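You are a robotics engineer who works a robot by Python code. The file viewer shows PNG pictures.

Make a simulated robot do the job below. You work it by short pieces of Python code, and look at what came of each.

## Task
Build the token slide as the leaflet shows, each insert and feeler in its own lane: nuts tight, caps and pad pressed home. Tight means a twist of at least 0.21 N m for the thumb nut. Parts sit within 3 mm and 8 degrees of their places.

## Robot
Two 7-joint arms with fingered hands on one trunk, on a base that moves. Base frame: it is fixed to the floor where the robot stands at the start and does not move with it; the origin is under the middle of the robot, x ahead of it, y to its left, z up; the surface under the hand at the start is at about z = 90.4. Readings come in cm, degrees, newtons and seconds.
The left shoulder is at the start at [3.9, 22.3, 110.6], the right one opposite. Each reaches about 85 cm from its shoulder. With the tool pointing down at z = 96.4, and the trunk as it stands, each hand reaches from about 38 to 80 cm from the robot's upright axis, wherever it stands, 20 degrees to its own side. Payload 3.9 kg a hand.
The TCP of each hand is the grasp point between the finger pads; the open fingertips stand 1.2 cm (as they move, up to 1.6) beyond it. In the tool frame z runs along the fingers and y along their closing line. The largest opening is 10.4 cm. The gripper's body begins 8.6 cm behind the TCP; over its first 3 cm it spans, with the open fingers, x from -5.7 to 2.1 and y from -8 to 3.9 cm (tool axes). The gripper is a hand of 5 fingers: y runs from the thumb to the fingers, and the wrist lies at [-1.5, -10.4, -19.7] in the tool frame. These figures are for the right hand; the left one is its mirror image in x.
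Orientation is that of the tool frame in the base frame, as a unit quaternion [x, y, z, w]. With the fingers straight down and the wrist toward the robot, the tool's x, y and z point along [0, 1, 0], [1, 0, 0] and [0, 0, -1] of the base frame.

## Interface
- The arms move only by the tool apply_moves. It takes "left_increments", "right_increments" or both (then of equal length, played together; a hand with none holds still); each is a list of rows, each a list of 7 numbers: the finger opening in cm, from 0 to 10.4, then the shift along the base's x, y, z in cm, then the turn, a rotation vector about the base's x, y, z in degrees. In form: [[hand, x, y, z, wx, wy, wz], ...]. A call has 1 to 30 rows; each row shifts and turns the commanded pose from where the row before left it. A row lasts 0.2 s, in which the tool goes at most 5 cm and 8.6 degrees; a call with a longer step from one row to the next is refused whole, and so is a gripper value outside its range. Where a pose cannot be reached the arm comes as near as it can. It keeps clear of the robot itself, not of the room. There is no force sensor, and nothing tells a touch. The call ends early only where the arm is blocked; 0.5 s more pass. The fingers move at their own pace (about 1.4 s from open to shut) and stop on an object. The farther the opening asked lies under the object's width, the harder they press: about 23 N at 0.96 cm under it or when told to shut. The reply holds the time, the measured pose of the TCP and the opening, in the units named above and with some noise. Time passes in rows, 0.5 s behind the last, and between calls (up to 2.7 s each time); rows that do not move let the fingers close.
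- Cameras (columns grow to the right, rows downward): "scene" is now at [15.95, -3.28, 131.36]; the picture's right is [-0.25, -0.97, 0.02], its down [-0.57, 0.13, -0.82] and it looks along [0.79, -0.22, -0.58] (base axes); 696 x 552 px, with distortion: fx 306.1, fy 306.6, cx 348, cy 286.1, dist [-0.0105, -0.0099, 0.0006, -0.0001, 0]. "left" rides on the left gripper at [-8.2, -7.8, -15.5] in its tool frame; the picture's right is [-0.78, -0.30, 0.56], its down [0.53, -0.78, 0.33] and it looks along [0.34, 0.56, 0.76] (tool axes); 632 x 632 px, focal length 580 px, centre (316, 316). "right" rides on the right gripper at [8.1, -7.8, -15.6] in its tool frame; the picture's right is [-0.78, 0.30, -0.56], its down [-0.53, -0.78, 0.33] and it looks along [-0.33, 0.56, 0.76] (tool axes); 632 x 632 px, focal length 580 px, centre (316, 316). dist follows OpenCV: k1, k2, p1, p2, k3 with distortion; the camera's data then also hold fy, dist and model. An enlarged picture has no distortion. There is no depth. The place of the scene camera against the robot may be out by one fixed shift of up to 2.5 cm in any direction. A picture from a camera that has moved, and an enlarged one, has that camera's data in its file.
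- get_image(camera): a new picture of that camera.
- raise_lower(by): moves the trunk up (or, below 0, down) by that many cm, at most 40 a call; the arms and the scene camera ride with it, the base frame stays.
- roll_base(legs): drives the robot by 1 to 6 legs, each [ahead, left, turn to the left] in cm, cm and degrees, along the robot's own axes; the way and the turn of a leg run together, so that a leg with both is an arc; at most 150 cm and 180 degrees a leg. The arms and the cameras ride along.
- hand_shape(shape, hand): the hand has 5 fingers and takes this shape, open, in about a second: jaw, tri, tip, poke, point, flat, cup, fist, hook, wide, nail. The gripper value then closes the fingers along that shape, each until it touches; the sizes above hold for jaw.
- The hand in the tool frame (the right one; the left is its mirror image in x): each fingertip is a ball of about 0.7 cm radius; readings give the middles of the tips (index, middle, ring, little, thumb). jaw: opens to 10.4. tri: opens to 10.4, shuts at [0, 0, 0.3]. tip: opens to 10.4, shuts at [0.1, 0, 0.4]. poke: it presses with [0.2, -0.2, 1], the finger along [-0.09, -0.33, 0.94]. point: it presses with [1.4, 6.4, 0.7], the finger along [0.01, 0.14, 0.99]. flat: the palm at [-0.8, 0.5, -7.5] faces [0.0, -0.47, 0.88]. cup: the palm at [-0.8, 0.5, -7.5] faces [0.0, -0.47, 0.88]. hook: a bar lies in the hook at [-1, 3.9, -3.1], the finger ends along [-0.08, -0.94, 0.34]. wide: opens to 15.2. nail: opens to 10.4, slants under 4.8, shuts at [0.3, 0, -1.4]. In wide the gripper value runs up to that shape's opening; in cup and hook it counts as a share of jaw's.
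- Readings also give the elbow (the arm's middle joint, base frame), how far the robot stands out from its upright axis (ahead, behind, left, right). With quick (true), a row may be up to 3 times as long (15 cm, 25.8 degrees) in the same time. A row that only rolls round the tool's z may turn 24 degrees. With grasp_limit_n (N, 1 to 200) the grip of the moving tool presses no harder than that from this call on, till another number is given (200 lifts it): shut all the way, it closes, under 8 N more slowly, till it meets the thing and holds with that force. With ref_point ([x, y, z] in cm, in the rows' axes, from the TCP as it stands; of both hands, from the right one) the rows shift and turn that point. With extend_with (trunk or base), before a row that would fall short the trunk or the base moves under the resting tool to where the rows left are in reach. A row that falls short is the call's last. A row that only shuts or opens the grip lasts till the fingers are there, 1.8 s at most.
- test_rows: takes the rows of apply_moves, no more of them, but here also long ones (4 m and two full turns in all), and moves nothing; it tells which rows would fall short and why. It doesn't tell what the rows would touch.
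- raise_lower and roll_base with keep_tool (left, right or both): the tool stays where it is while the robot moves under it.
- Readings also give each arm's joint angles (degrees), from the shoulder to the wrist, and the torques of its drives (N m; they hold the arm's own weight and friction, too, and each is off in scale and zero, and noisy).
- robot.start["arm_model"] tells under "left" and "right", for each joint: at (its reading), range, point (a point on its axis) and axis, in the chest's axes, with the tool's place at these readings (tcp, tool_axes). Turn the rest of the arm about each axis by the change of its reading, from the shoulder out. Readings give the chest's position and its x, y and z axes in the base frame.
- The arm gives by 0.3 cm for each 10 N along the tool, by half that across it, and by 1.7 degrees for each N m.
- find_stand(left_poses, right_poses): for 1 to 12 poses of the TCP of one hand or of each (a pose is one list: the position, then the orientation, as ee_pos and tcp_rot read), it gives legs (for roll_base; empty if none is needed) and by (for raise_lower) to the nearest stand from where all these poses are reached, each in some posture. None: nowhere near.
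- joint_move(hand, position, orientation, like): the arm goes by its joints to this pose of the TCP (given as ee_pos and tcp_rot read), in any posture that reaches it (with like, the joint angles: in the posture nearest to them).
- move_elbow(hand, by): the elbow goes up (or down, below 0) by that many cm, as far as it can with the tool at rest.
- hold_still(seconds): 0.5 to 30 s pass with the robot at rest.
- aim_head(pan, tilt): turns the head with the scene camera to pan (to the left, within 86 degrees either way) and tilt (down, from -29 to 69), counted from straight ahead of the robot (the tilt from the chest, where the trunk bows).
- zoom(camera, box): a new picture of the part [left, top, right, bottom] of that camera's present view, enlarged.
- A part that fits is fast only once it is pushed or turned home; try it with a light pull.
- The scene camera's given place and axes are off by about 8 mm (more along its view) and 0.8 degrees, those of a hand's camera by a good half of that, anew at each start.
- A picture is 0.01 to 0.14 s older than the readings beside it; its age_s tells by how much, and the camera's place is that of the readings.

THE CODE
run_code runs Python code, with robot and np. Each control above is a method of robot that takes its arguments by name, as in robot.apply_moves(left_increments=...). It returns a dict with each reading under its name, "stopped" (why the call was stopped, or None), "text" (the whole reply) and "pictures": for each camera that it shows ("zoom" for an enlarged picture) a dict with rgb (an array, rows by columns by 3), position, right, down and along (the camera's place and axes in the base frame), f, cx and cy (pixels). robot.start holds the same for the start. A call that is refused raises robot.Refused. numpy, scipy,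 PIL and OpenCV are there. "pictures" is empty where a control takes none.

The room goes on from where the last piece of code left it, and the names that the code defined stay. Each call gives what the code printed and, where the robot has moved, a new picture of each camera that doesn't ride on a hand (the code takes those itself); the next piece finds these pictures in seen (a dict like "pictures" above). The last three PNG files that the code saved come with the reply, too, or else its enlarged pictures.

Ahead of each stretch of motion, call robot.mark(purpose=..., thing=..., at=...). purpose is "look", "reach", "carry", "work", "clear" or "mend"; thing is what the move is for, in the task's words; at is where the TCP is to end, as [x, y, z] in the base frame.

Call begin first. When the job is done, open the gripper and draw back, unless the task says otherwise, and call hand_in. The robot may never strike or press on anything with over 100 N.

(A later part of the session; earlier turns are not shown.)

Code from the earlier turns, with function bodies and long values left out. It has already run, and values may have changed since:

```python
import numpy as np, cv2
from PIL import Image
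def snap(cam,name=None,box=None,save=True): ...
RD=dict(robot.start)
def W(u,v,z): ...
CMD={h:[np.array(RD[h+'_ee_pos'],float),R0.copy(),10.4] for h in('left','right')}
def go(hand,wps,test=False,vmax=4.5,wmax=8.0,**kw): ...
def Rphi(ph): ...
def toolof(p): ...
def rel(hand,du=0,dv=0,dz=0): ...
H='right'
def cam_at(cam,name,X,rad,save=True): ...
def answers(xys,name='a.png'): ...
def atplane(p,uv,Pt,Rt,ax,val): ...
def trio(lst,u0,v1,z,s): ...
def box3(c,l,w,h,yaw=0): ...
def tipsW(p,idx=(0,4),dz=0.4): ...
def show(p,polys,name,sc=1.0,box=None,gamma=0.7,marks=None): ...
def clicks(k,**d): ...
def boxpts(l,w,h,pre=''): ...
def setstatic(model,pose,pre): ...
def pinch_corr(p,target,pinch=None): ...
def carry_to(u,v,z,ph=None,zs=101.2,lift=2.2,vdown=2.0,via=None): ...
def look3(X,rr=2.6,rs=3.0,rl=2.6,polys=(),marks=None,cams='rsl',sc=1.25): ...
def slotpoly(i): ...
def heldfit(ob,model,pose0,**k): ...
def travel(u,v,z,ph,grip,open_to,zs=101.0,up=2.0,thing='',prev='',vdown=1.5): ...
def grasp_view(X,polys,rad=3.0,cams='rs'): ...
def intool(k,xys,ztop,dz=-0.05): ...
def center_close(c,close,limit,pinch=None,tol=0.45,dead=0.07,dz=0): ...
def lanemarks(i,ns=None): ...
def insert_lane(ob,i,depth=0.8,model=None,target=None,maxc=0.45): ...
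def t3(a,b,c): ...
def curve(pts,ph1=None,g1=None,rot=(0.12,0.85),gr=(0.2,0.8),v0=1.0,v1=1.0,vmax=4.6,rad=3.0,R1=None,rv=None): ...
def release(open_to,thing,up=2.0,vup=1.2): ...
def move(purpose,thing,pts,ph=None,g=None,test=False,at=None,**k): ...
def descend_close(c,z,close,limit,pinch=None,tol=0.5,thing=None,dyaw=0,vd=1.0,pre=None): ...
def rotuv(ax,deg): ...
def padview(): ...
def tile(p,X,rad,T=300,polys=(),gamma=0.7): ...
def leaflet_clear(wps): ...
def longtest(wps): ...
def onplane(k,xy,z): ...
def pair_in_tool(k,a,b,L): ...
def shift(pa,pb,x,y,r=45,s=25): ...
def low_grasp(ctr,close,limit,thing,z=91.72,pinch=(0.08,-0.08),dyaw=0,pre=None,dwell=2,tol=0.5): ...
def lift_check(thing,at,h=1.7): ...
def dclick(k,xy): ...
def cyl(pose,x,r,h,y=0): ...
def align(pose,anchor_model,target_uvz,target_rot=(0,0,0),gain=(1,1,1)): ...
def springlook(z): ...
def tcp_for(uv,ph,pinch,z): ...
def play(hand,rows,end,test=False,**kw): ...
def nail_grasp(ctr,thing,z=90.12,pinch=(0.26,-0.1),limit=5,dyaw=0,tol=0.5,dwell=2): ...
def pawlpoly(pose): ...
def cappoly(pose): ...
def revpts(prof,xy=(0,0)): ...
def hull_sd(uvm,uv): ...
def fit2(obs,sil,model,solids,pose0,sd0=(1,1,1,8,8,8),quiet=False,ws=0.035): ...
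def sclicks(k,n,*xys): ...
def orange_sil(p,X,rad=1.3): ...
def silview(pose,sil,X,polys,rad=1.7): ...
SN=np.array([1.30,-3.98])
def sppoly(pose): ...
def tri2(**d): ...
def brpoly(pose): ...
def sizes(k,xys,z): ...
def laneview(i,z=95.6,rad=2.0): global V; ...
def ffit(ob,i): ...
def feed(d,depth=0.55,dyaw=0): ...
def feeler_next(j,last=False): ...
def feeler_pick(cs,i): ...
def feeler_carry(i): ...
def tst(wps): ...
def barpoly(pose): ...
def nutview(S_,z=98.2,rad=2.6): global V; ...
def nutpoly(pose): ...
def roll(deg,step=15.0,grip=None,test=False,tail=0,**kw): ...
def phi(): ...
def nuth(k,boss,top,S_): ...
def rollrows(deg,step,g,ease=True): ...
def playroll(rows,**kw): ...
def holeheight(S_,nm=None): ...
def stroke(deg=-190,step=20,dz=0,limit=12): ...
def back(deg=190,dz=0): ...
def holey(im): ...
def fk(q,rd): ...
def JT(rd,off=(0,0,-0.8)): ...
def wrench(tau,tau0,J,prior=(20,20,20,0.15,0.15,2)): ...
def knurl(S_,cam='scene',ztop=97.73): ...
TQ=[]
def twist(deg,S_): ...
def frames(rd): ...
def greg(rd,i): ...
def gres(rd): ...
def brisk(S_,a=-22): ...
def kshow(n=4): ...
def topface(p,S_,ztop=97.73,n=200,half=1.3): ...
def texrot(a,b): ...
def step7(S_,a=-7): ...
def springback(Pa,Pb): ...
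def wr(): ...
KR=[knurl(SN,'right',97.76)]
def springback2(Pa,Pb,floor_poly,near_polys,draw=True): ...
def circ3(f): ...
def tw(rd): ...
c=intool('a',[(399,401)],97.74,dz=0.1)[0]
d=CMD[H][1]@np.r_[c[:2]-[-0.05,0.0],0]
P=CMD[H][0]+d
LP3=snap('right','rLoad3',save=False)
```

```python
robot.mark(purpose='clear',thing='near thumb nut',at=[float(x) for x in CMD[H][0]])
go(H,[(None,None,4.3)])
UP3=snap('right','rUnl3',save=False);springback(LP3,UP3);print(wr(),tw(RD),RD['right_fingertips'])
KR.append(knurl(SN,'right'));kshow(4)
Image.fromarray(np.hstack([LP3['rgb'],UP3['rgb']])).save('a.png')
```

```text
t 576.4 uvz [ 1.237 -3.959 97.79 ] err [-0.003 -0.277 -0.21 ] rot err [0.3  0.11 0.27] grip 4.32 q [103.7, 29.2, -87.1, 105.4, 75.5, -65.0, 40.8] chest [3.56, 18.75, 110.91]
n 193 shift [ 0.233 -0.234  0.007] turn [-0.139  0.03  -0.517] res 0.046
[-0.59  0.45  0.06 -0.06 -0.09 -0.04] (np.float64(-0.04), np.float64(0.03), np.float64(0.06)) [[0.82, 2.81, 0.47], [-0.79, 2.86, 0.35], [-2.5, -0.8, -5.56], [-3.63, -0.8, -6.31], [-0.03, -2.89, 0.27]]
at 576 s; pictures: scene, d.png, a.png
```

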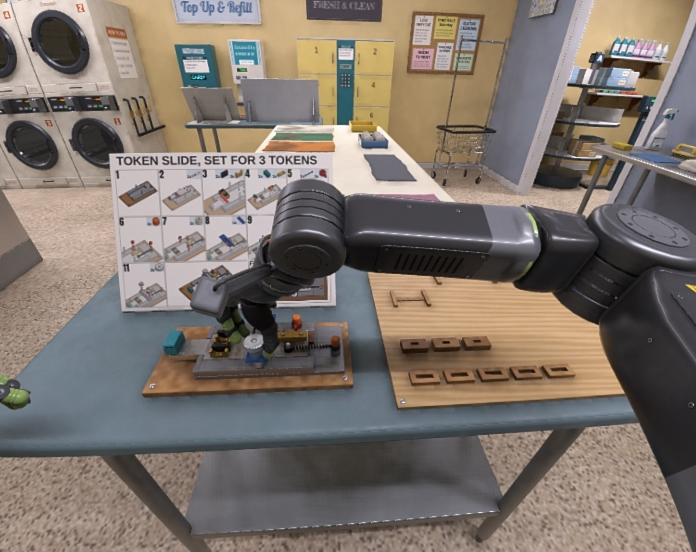

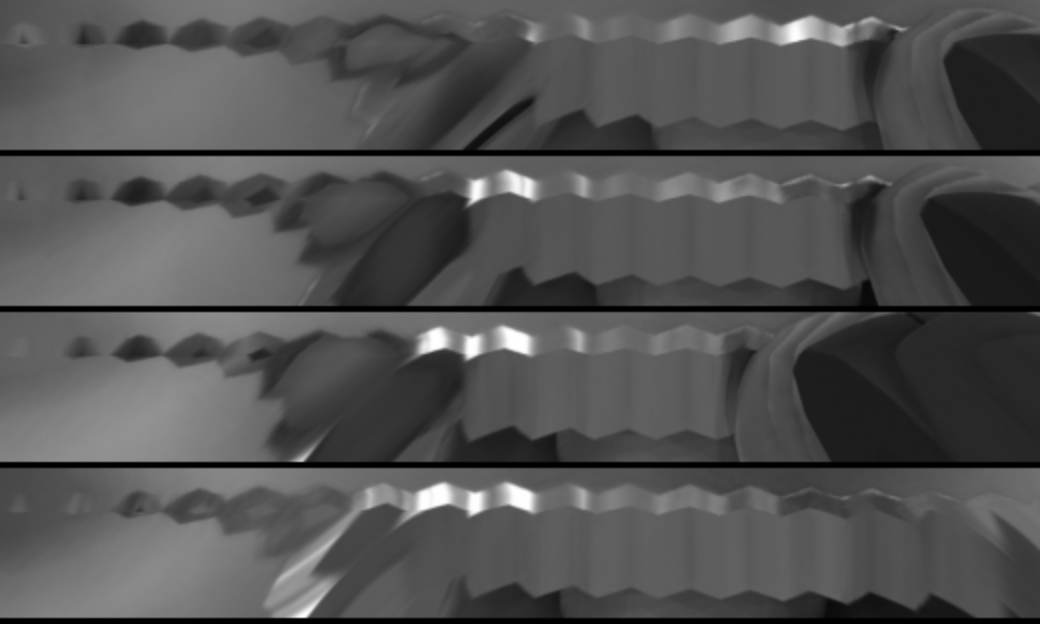

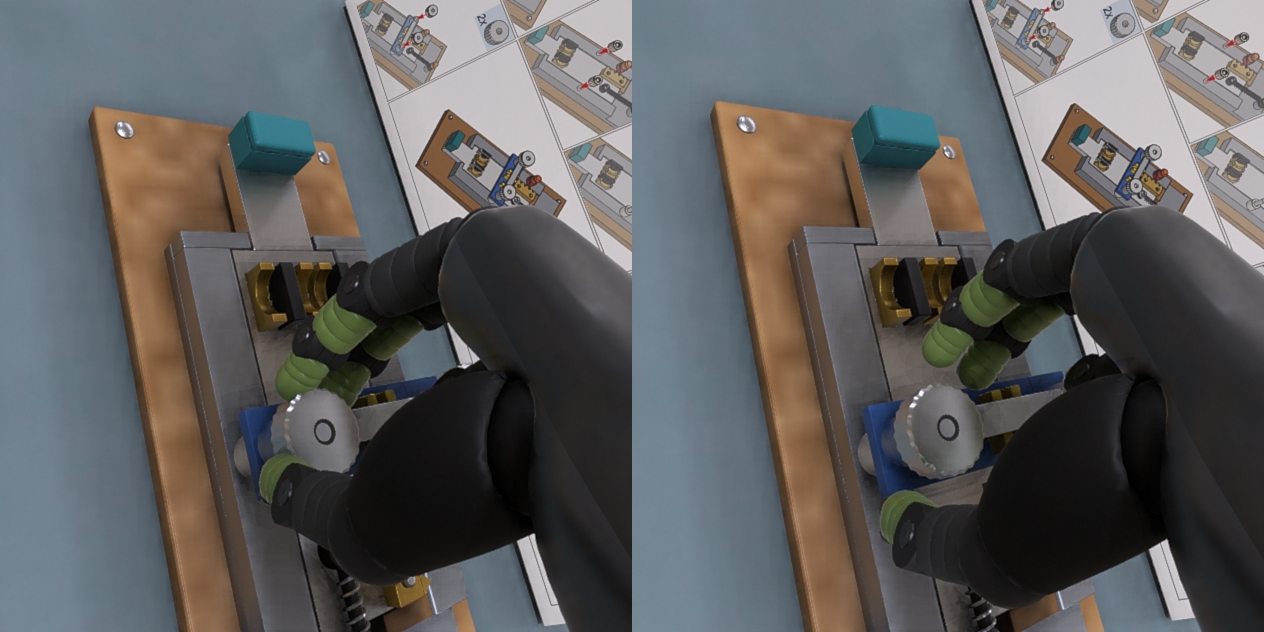

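```python
print(phi())
Pe=W(12,-11,108)
r=go(H,[(rel(H,0,0,3.0),None,4.3,1.5),(Pe,Rphi(40),8.0,3.5)],test=True);print(r['text'][:600] if isinstance(r,dict) else r)
```

```text
51.00000000000002
7 rows every row is in reach
right fingertips at the last pose, as now bent (base frame): [[45.7, 11.6, 107.4], [46.6, 10.2, 107.4], [44.2, 6.9, 113.4], [44.7, 6.0, 114.1], [41.1, 8.1, 107.5]]
None
at 576 s; pictures: scene
```

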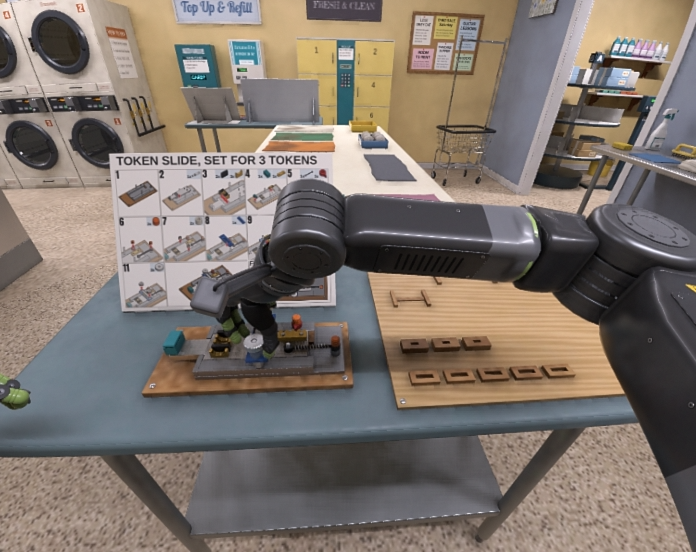

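```python
Pe=W(25,-7,106)
w=[(rel(H,0,0,3.0),None,4.3,1.5),(W(6,-4.6,103.2),None,5.5,4.0),(Pe,None,8.0,4.0)]
go(H,w,test=True)
robot.mark(purpose='clear',thing='token slide',at=[float(x) for x in Pe])
go(H,w)
V=look3(W(1,0,94.5),rr=14,rs=15,rl=14)
for c,n in(('right','a'),('scene','b'),('left','c')): Image.fromarray(V[c]['rgb']).save(n+'.png')
```

```text
9 rows every row is in reach
right fingertips at the last pose, as now bent (base frame): [[46.7, -1.6, 105.4], [47.8, -2.7, 105.4], [46.1, -6.4, 111.4], [46.8, -7.3, 112.1], [42.9, -5.9, 105.5]]
t 579.2 uvz [ 25.437  -6.981 105.78 ] err [-0.066 -0.433 -0.22 ] rot err [-0.06  0.15  0.37] grip 7.87 q [110.4, 69.5, -75.9, 120.1, 100.3, -75.1, 14.0] chest [3.6, 18.56, 110.69]
at 579 s; pictures: scene, a.png, b.png, c.png
```

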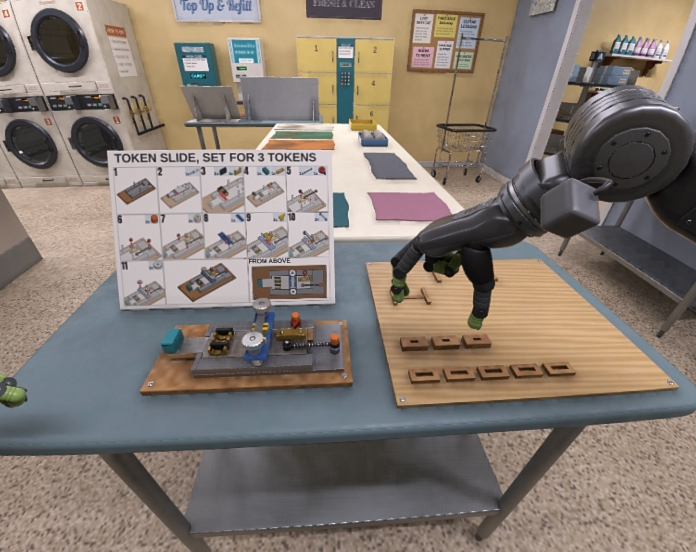

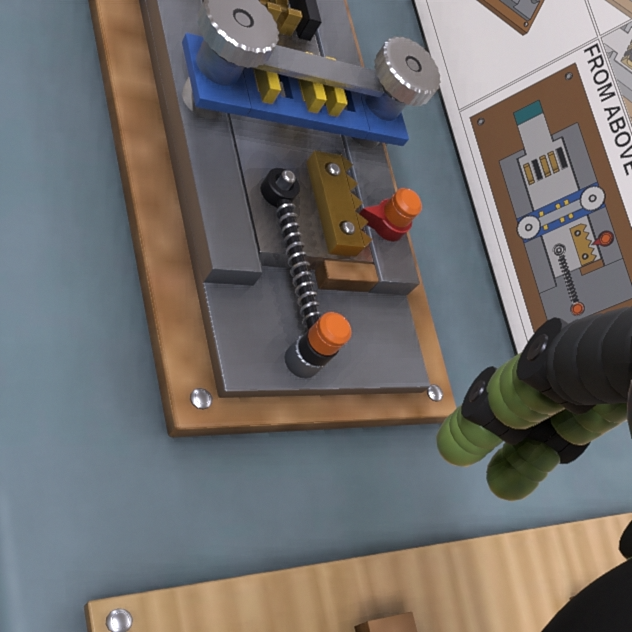

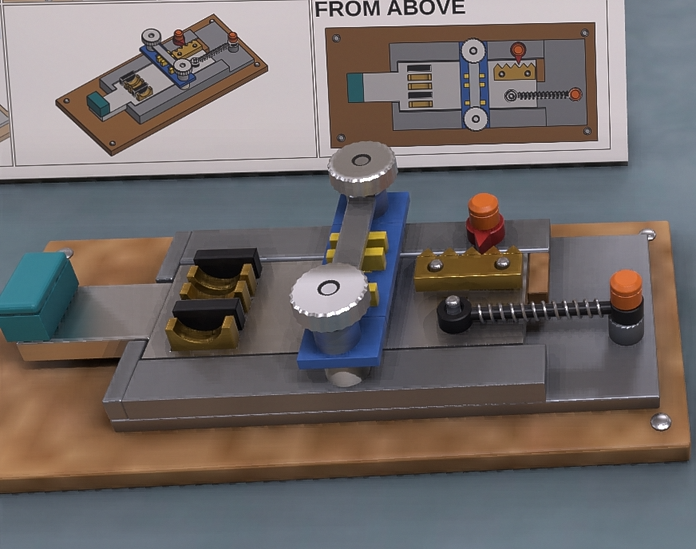

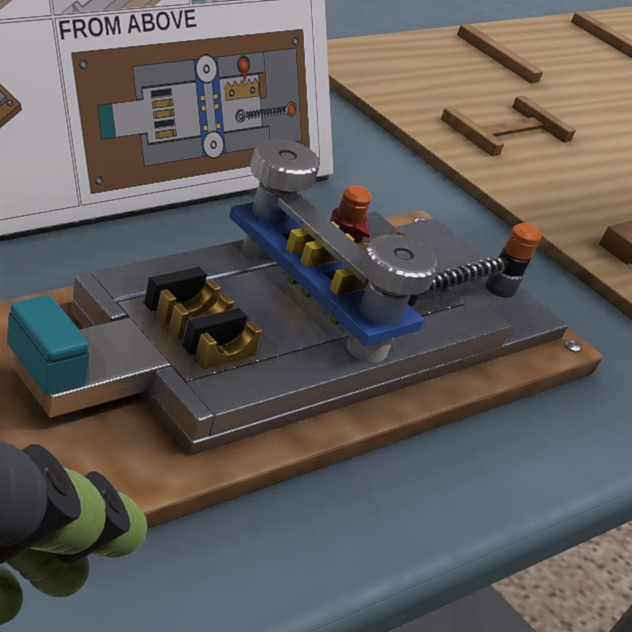

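```python
def tile(ps,n,h=640):
    Image.fromarray(np.hstack([cv2.resize(p['rgb'],(int(p['rgb'].shape[1]*h/p['rgb'].shape[0]),h)) for p in ps])).save(n)
tile([snap('scene',None,box=[245,250,335,310]),snap('scene',None,box=[195,305,290,375])],'a.png')
tile([cam_at('left',None,W(1.3,0,95.3),6),cam_at('right',None,W(1.3,0,95.3),6.5),cam_at('left',None,W(-6,0,93.8),5)],'b.png')
tile([snap('scene',None,box=[272,305,352,365]),cam_at('right',None,W(9,1,94.3),6)],'c.png')
```

```text
at 579 s; pictures: a.png, b.png, c.png
```

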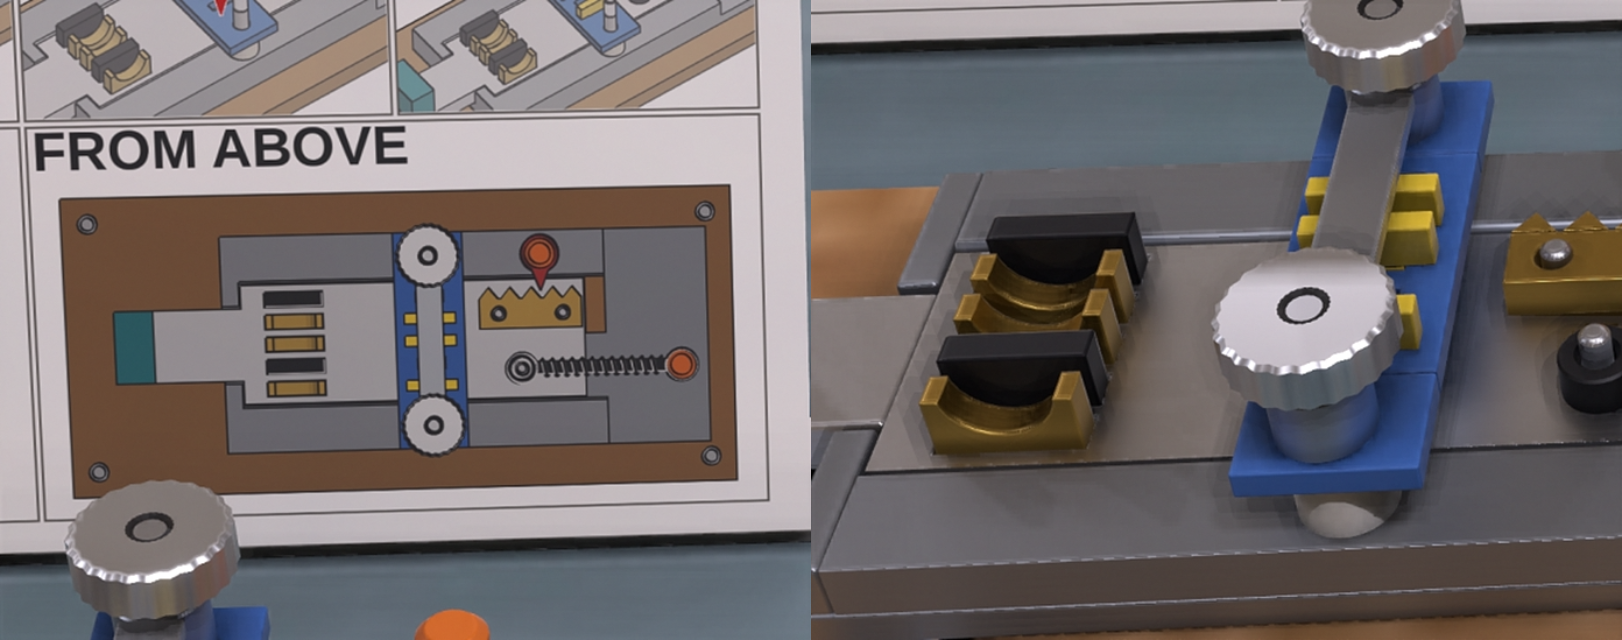

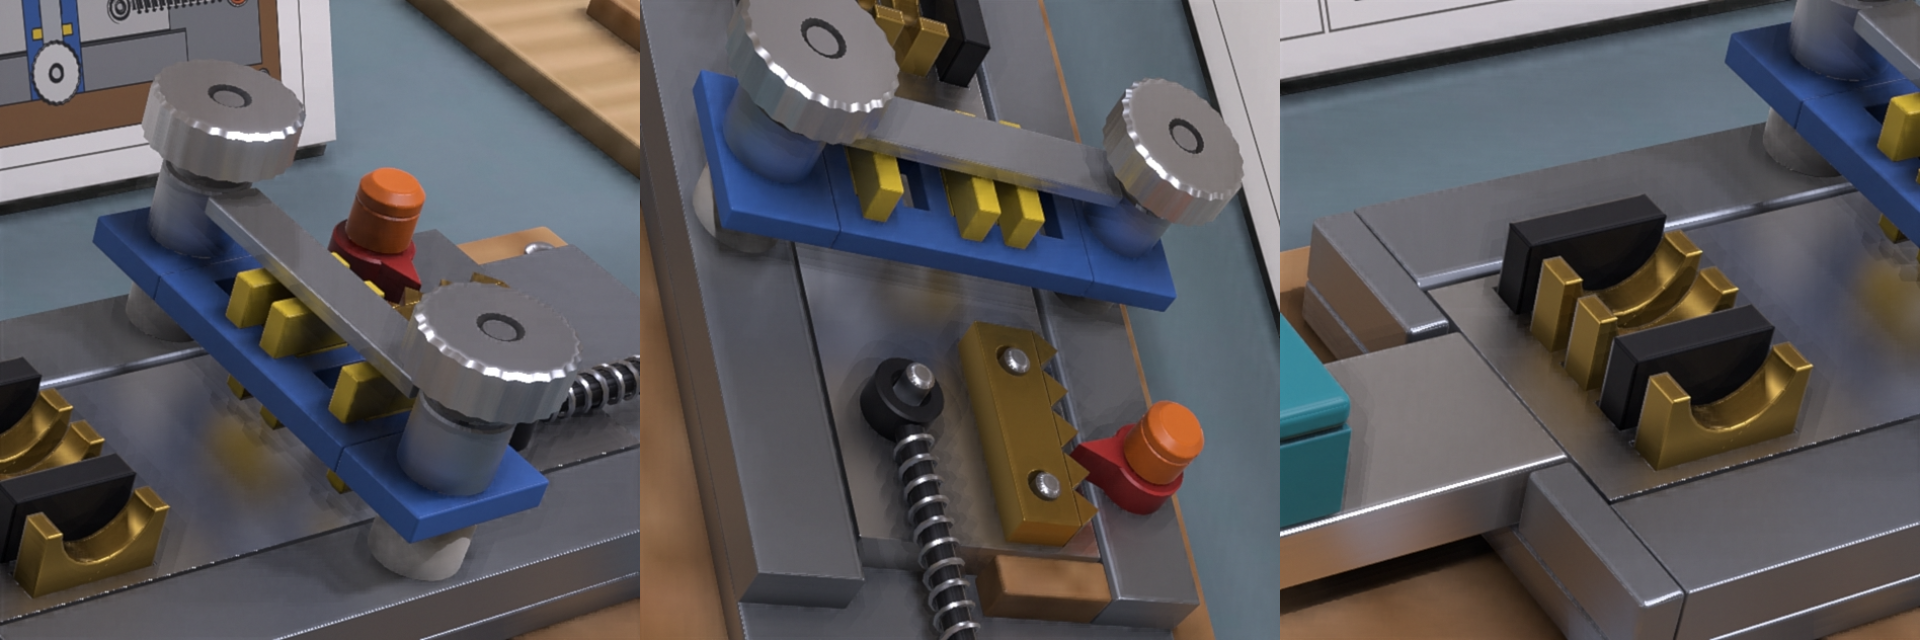

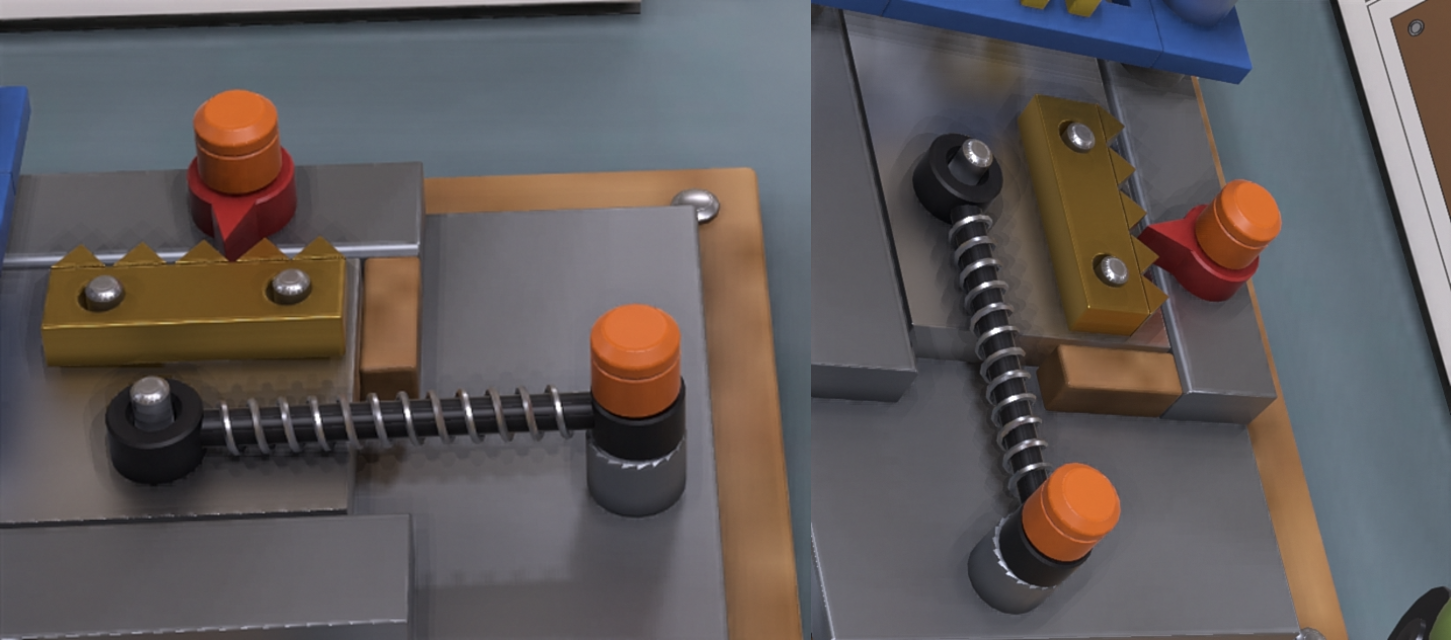

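Request:
hand_in()

```text
Handed in.
```

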